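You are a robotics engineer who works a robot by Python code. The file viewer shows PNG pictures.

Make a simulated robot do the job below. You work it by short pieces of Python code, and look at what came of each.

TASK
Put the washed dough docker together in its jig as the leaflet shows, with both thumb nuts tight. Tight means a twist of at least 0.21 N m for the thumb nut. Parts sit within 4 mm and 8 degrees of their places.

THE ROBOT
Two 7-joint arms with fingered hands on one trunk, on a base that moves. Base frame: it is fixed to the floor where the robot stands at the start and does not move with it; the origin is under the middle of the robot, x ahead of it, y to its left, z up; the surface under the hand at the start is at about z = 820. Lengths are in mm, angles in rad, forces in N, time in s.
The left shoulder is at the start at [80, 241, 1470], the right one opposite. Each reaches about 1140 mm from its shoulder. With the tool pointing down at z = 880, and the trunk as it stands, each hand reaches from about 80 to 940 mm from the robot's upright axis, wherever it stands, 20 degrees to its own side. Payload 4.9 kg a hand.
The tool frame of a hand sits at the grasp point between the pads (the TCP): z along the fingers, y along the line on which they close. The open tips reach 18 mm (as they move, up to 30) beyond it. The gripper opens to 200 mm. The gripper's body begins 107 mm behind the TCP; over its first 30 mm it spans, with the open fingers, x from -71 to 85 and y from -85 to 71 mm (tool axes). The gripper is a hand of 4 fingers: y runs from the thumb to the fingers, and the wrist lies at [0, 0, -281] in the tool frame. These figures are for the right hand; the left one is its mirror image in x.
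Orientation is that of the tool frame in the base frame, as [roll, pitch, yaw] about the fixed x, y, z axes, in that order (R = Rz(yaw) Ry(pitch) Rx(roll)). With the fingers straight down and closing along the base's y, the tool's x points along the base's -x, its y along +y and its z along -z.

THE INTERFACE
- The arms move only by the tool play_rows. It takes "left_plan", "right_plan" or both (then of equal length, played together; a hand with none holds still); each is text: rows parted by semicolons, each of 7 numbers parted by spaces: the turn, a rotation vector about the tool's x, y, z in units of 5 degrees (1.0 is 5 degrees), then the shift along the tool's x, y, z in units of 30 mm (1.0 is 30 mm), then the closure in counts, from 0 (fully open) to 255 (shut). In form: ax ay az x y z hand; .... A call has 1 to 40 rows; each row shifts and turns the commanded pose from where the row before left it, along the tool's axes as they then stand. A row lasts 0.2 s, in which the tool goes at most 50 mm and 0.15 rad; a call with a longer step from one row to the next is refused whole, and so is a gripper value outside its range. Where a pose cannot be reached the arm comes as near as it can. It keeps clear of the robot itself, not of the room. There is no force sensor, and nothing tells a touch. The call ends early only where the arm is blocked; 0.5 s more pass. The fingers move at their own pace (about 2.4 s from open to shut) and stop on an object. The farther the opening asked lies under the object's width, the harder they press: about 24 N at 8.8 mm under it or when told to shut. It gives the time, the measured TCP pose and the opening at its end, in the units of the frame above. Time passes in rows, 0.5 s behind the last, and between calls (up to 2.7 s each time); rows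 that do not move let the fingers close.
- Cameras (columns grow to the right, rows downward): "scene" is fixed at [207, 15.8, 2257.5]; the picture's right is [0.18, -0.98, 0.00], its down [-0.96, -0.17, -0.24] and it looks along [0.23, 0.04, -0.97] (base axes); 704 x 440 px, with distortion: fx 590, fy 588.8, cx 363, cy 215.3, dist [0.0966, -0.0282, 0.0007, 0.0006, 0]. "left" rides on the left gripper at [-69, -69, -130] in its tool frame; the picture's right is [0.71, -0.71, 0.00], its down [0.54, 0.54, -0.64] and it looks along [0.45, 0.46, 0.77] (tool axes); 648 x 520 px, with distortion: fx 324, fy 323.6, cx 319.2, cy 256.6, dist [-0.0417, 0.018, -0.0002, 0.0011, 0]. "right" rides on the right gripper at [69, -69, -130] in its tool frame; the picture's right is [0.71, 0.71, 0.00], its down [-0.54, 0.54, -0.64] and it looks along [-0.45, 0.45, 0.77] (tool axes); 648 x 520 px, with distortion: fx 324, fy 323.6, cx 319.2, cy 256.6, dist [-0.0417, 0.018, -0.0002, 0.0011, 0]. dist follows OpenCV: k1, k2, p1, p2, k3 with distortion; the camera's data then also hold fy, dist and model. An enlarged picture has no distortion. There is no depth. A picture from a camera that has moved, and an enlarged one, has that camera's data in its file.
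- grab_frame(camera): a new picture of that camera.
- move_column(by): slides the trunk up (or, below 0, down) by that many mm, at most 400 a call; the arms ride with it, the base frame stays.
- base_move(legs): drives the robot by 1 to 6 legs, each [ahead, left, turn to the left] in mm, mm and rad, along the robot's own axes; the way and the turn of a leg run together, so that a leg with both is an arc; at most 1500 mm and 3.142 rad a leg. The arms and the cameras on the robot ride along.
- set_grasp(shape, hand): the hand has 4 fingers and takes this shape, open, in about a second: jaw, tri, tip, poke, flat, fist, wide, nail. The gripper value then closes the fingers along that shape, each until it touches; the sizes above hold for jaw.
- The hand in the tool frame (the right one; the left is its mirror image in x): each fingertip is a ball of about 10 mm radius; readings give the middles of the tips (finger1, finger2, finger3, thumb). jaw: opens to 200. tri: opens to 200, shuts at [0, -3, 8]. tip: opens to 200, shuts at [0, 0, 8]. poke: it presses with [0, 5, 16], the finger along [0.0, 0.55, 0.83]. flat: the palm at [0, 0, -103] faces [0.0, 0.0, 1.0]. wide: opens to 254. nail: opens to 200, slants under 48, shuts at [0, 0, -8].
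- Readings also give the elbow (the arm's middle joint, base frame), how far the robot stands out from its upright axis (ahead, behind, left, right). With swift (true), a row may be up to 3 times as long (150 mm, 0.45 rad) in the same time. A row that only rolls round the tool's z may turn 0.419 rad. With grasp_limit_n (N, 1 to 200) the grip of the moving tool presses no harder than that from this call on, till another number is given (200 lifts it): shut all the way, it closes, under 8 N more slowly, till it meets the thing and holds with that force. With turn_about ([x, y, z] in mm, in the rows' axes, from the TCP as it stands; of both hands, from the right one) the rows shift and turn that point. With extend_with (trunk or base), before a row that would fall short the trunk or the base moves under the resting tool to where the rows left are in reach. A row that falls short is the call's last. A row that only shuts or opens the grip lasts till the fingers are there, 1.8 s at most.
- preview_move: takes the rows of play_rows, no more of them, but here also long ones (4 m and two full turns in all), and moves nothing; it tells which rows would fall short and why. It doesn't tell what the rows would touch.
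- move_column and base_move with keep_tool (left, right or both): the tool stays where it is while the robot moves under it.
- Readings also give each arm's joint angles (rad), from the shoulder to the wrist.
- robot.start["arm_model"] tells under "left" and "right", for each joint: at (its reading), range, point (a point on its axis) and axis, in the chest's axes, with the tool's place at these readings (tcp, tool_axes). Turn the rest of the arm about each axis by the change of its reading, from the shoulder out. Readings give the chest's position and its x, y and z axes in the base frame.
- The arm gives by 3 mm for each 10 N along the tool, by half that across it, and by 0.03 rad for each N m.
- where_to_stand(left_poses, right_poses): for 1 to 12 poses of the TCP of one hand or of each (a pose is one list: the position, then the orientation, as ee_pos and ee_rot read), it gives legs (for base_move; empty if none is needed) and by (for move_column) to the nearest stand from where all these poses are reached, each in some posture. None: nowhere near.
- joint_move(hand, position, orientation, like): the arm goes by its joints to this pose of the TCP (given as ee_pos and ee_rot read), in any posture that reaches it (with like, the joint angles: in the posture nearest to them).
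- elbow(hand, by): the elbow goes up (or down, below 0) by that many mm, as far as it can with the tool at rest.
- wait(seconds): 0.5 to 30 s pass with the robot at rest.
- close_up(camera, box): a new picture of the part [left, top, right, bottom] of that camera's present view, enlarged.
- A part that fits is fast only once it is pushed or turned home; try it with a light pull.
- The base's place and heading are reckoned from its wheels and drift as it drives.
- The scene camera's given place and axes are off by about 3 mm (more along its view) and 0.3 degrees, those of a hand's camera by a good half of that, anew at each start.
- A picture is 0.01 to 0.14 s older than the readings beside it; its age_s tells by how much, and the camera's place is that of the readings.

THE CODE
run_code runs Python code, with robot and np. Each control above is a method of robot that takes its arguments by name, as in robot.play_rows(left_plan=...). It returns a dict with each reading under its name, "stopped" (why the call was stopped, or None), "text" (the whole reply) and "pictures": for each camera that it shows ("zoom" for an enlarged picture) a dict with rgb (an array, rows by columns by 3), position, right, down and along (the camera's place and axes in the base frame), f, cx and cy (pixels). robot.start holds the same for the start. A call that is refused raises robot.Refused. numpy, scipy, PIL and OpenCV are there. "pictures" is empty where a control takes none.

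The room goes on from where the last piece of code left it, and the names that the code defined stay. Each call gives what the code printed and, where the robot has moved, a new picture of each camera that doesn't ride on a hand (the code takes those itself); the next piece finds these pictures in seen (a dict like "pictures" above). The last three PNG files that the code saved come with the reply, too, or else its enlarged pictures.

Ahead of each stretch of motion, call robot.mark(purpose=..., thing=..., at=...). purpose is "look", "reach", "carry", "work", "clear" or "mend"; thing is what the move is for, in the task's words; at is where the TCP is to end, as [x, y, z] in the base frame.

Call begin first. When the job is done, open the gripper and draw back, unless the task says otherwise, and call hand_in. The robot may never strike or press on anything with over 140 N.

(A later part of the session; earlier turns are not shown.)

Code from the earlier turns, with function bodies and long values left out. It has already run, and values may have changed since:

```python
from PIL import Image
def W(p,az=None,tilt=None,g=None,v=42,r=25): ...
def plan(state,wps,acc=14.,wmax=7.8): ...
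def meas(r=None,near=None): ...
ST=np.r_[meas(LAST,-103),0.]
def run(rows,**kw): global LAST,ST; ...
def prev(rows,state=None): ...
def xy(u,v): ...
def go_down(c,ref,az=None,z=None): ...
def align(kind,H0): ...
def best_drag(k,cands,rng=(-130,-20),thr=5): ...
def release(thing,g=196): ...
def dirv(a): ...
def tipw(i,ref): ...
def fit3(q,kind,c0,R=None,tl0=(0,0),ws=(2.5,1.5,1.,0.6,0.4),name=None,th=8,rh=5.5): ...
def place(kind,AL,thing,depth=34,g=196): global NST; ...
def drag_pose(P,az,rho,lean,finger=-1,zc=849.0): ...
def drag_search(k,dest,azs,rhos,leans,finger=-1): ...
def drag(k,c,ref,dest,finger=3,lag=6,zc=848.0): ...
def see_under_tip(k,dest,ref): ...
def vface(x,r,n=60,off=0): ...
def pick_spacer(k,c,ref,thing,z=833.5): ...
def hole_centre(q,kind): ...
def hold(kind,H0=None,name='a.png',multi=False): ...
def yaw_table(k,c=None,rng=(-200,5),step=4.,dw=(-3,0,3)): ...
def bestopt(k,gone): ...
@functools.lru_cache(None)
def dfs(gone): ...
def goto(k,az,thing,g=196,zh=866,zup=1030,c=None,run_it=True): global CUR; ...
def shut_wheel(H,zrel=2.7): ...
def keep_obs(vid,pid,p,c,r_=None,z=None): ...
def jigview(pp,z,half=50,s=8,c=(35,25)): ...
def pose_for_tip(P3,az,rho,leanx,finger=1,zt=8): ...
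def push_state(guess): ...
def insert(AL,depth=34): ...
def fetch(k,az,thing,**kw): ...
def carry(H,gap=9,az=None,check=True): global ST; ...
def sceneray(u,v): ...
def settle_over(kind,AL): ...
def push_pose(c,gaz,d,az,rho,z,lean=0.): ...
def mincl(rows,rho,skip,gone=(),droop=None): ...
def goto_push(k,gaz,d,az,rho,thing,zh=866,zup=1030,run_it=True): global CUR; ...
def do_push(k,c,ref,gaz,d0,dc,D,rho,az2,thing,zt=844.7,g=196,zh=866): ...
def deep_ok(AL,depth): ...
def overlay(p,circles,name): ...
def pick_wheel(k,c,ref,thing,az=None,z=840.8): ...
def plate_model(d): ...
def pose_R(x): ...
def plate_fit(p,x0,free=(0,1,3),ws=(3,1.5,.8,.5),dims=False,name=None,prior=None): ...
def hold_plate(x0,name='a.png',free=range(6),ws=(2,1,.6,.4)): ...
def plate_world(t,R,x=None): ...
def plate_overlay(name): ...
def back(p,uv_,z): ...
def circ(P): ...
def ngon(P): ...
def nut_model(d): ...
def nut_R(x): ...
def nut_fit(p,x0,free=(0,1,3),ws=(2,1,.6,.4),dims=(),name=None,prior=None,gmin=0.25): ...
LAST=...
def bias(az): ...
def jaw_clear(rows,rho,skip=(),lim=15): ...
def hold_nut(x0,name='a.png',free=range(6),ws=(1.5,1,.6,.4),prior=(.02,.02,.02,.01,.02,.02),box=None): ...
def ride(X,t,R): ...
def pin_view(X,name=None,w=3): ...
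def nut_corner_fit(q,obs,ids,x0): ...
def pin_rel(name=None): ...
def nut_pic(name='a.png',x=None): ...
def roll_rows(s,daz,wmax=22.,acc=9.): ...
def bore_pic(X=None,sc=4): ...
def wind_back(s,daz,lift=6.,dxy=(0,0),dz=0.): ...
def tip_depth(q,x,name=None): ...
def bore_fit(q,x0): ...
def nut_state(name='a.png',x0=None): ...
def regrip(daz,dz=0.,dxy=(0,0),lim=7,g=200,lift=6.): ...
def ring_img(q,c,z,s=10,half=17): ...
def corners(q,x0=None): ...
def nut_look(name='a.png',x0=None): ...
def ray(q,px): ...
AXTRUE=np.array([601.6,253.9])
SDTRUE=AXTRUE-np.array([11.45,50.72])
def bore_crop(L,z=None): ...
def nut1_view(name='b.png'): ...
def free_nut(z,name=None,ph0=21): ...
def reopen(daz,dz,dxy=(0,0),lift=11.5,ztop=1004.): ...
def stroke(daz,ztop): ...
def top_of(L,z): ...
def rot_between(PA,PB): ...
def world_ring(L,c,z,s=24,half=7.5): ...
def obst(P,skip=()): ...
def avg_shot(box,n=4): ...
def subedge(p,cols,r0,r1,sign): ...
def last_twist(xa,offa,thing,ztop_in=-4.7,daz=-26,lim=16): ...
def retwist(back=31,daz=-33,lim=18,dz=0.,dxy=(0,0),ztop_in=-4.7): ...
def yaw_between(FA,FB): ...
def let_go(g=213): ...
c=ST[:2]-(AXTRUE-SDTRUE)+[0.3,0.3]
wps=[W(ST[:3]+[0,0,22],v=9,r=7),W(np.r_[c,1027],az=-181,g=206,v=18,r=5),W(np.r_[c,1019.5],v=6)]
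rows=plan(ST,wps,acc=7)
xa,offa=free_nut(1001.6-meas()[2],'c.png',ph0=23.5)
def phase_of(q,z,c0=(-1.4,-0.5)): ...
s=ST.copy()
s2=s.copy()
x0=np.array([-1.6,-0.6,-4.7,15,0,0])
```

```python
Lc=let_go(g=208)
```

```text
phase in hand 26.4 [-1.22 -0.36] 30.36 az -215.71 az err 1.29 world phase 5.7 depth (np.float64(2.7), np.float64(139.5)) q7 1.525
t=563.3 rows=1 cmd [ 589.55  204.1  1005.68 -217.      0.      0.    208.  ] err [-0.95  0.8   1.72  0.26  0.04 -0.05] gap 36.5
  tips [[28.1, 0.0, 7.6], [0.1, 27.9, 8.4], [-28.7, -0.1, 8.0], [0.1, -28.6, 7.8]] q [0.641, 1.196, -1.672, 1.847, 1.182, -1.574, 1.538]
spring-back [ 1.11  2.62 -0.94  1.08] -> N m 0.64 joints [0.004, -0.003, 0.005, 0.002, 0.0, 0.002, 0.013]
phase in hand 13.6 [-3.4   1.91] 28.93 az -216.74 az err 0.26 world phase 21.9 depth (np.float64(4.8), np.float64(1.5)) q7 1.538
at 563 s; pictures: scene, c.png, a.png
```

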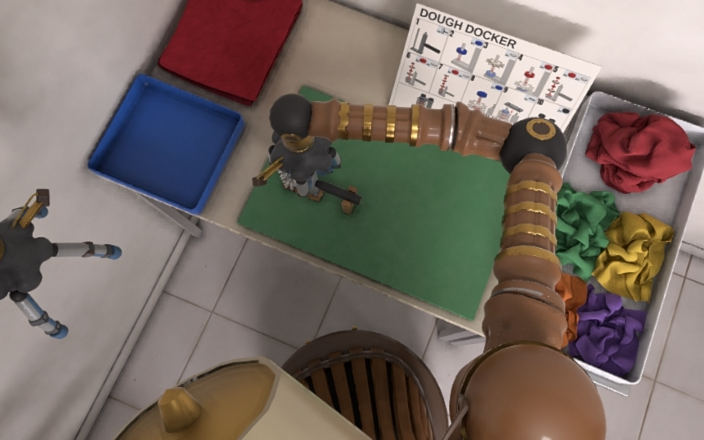

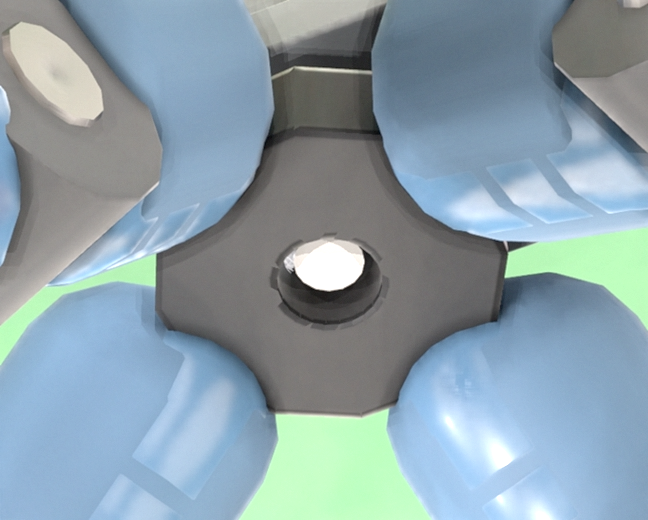

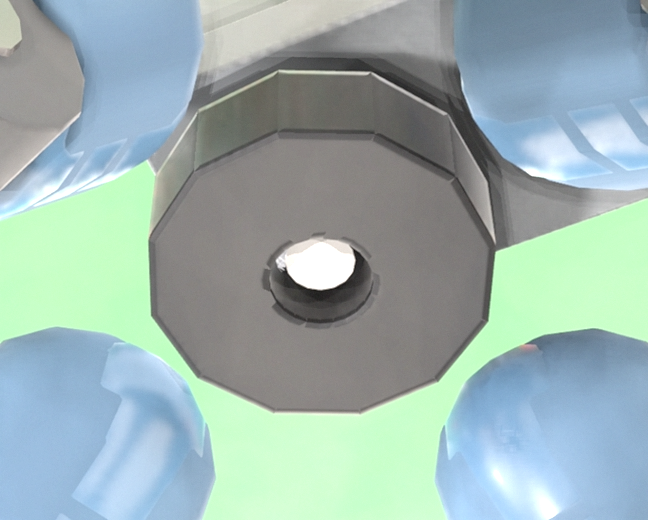

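```python
robot.mark(purpose='work',thing='second thumb nut',at=[589.9,203.7,1004.9])
rb=roll_rows(ST,19,wmax=8.4,acc=5); f=np.linspace(0,1,len(rb)+1)[1:]; rb[:,:3]+=np.outer(f,[0.3,-0.4,-0.8]); s2=rb[-1].copy(); s2[6]=255
run(np.r_[rb,[s2]],grasp_limit_n=18); La=nut_look('b.png',x0)
if 18<LAST['right_finger_gap']<29:
    run(roll_rows(ST,-20,wmax=3.0,acc=2)); Lb=nut_look('a.png',x0)
```

```text
t=565.8 rows=5 cmd [ 589.85  203.7  1004.88 -198.      0.      0.    255.  ] err [-0.75  1.2  -0.68  0.17 -0.21  0.09] gap 23.9
  tips [[19.7, 0.1, 8.3], [0.2, 20.5, 8.0], [-21.1, -1.4, 8.5], [-0.1, -20.3, 8.3]] q [0.634, 1.237, -1.709, 1.847, 1.204, -1.536, 1.229]
phase in hand 10.3 [-0.15 -0.21] 30.38 az -197.83 az err 0.17 world phase 7.5 depth (np.float64(2.7), np.float64(135.3)) q7 1.229
t=567.9 rows=8 cmd [ 589.85  203.7  1004.88 -218.      0.      0.    255.  ] err [-1.85 -1.3   0.02  0.8  -0.09 -0.01] gap 24.0
  tips [[21.5, -3.1, 6.9], [3.7, 21.0, 7.2], [-20.5, 3.3, 6.5], [0.5, -20.1, 7.9]] q [0.642, 1.19, -1.676, 1.847, 1.173, -1.578, 1.546]
phase in hand 27.7 [-1.01  0.2 ] 30.47 az -217.2 az err 0.8 world phase 5.5 depth (np.float64(2.65), np.float64(128.8)) q7 1.546
at 568 s; pictures: scene, b.png, a.png
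```

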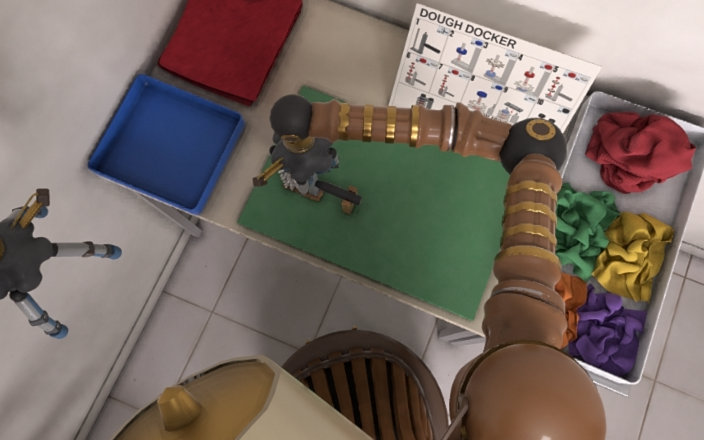

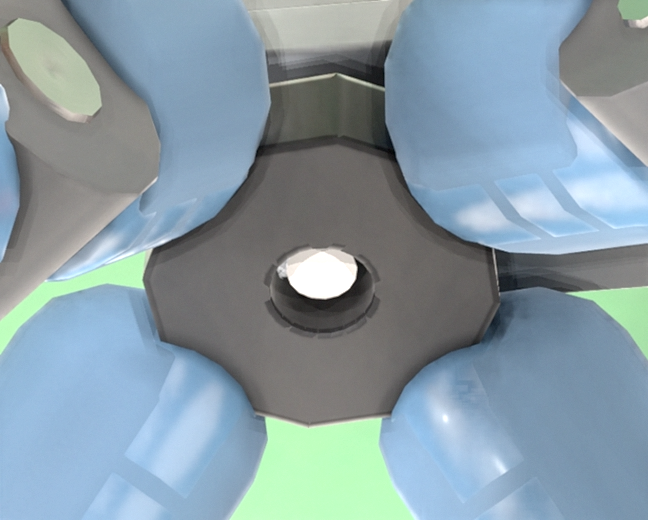

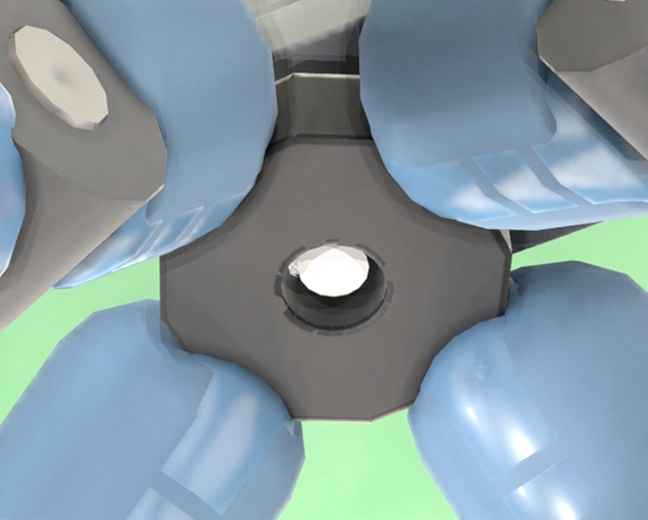

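```python
s=ST.copy(); s[6]=210
end=np.r_[xy(26,-117)[:2],1110]
print(end)
r1=plan(s,[W([s[0],s[1],1040],v=16,r=14),W([s[0]*0.75+end[0]*0.25,s[1]*0.75+end[1]*0.25,1085],az=-205,g=120,v=30,r=25),W(end,az=-180,g=0,v=40)])
rows=np.r_[[s],r1]
print(np.round(rows,1)); print(prev(rows))
for i,r_ in enumerate(rows):
    rho=np.interp(r_[6],[0,208,255],[110,28.5,10]); print(i,round(rho),jaw_clear(r_,rho,lim=40))
```

```text
[ 480.55  252.64 1110.  ]
[[ 589.8  203.7 1004.9 -218.     0.     0.   210. ]
 [ 589.8  203.7 1013.6 -218.     0.     0.   210. ]
 [ 589.8  203.7 1028.5 -218.     0.     0.   209.8]
 [ 584.8  205.9 1047.9 -215.6    0.     0.   193.5]
 [ 570.6  212.3 1070.8 -209.     0.     0.   147.9]
 [ 551.4  220.9 1087.2 -201.8    0.     0.   105.3]
 [ 528.3  231.3 1095.4 -194.6    0.     0.    69.9]
 [ 504.8  241.8 1102.6 -187.4    0.     0.    35.4]
 [ 487.4  249.6 1107.9 -182.1    0.     0.    10. ]
 [ 480.5  252.6 1110.  -180.     0.     0.     0. ]]
every row is in reach
0 28 {'axle': (5.6, 'f1', 0), 'stud': (12.1, 'f3', 0), 'post': (14.0, 'th', 0), 'stack': (9.2, 'f1', 0), 'plate': (1.2, 'f1', 0), 'nut1': (-3.1, 'f1', 0), 'nut2': (2.2, 'f3', 0)}
1 28 {'axle': (10.9, 'f1', 0), 'stud': (13.3, 'f3', 0), 'post': (21.5, 'th', 0), 'stack': (17.9, 'f1', 0), 'plate': (9.9, 'f1', 0), 'nut1': (2.6, 'f1', 0), 'nut2': (2.7, 'f3', 0)}
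2 28 {'axle': (21.0, 'f1', 0), 'stud': (21.4, 'f3', 0), 'post': (35.3, 'f3', 0), 'stack': (32.8, 'f1', 0), 'plate': (24.8, 'f1', 0), 'nut1': (13.8, 'f1', 0), 'nut2': (12.1, 'f3', 0)}
3 34 {'axle': (36.6, 'f1', 0), 'stud': (39.0, 'f3', 0), 'nut1': (31.4, 'f1', 0), 'nut2': (30.6, 'f2', 0)}
4 52 {}
5 69 {}
6 83 {}
7 96 {}
8 106 {}
9 110 {}
at 568 s; pictures: scene
```

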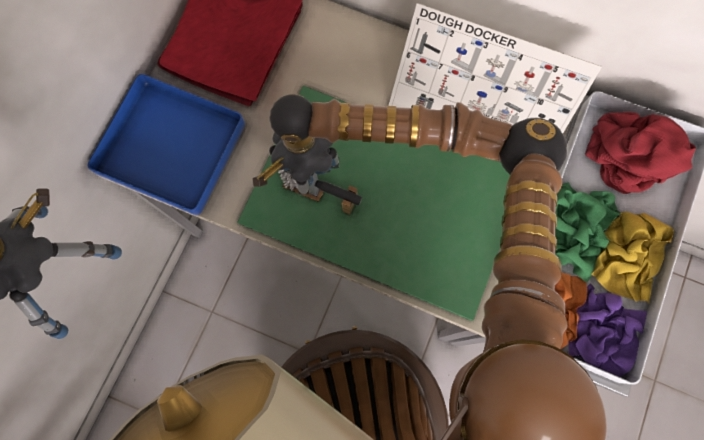

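```python
s=ST.copy(); s[6]=212
end=np.array([490,10,1110.])
r1=plan(s,[W([s[0],s[1],1042],v=12,r=14),W([572,168,1088],az=-208,g=150,v=28,r=25),W(end,az=-180,g=0,v=36)])
rows=np.r_[[s],r1]
p=prev(rows); print(p,len(rows))
for i,r_ in enumerate(rows[:8]):
    rho=np.interp(r_[6],[0,208,255],[110,28.5,10]); print(i,round(rho),jaw_clear(r_,rho,lim=20))
if 'every row' in p:
    robot.mark(purpose='clear',thing='second thumb nut',at=end.tolist())
    run(rows)
    z=robot.close_up(camera='scene',box=[255,130,385,230])['pictures']['zoom']
    Image.fromarray(np.asarray(z['rgb'])).save('a.png')
```

```text
every row is in reach 13
0 27 {'axle': (5.9, 'f1', 0), 'stud': (11.4, 'f3', 0), 'post': (13.6, 'th', 0), 'stack': (9.2, 'f1', 0), 'plate': (1.2, 'f1', 0), 'nut1': (-2.8, 'f1', 0), 'nut2': (1.4, 'f3', 0)}
1 27 {'axle': (11.0, 'f1', 0), 'stud': (12.5, 'f3', 0), 'stack': (17.6, 'f1', 0), 'plate': (9.6, 'f1', 0), 'nut1': (2.9, 'f1', 0), 'nut2': (1.8, 'f3', 0)}
2 27 {'axle': (18.7, 'f1', 0), 'stud': (18.1, 'f3', 0), 'nut1': (10.9, 'f1', 0), 'nut2': (8.5, 'f3', 0)}
3 28 {}
4 35 {}
5 45 {}
6 57 {}
7 68 {}
t=571.6 rows=13 cmd [ 490.   10. 1110. -180.    0.    0.    0.] err [-0.1  -3.    1.4   0.5  -0.06 -0.31] gap 124.4
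  tips [[71.6, 0.4, 8.5], [-0.1, 70.3, 8.1], [-70.9, -0.6, 8.1], [-0.1, -72.5, 8.2]] q [1.094, 1.351, -1.707, 2.461, 1.323, -1.653, 1.037]
at 572 s; pictures: scene, a.png
```

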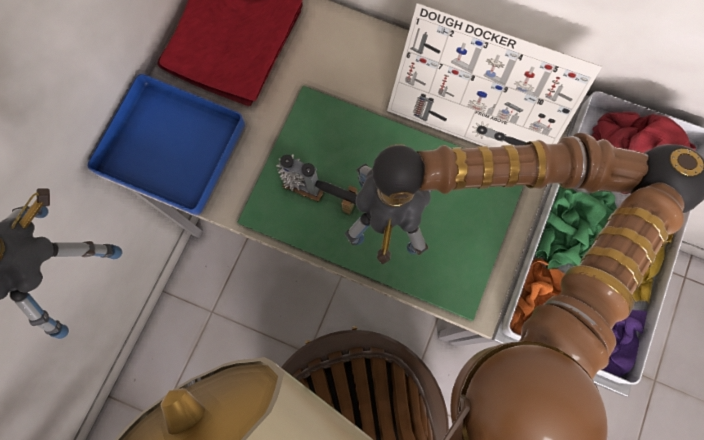

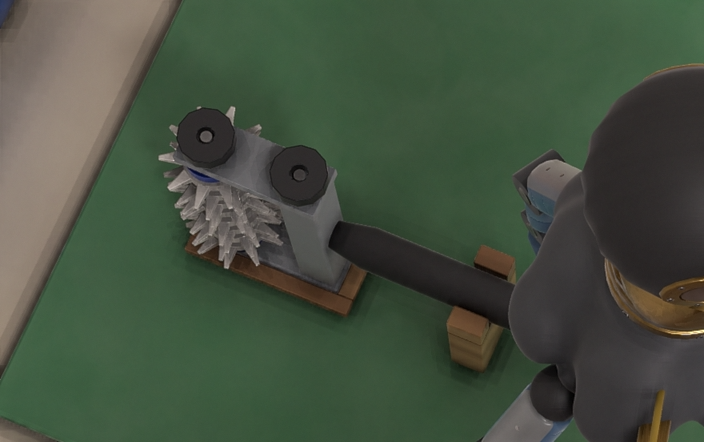

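```python
a=np.asarray(robot.start['pictures']['scene']['rgb']); f=robot.grab_frame(camera='scene'); b=np.asarray(f['pictures']['scene']['rgb'])
Image.fromarray(np.r_[a,b]).save('b.png')
z=robot.close_up(camera='scene',box=[385,0,605,150])['pictures']['zoom']; Image.fromarray(np.asarray(z['rgb'])).save('c.png')
z=robot.close_up(camera='scene',box=[262,140,350,210])['pictures']['zoom']; Image.fromarray((255*np.clip(np.asarray(z['rgb'])/170,0,1)**0.8).astype(np.uint8)).save('a.png')
print({k:v for k,v in f.items() if 'gap' in k or 'ee_pos' in k})
```

```text
{}
at 572 s; pictures: b.png, c.png, a.png
```

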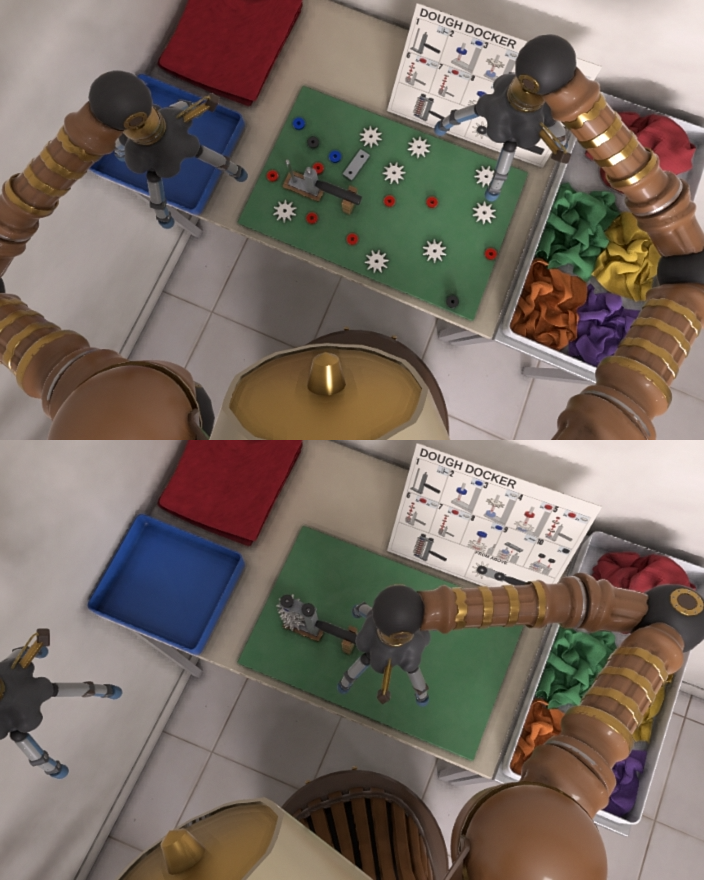

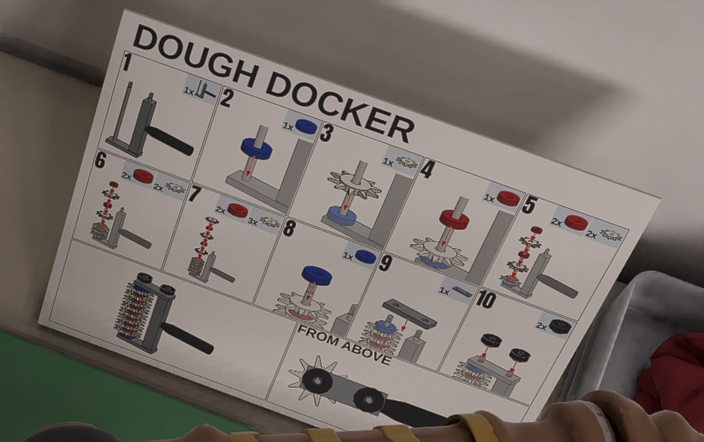

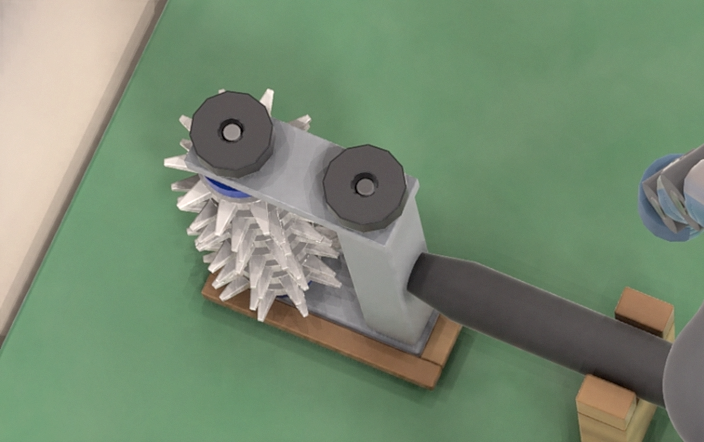

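Request:
hand_in()

```text
Handed in.
```

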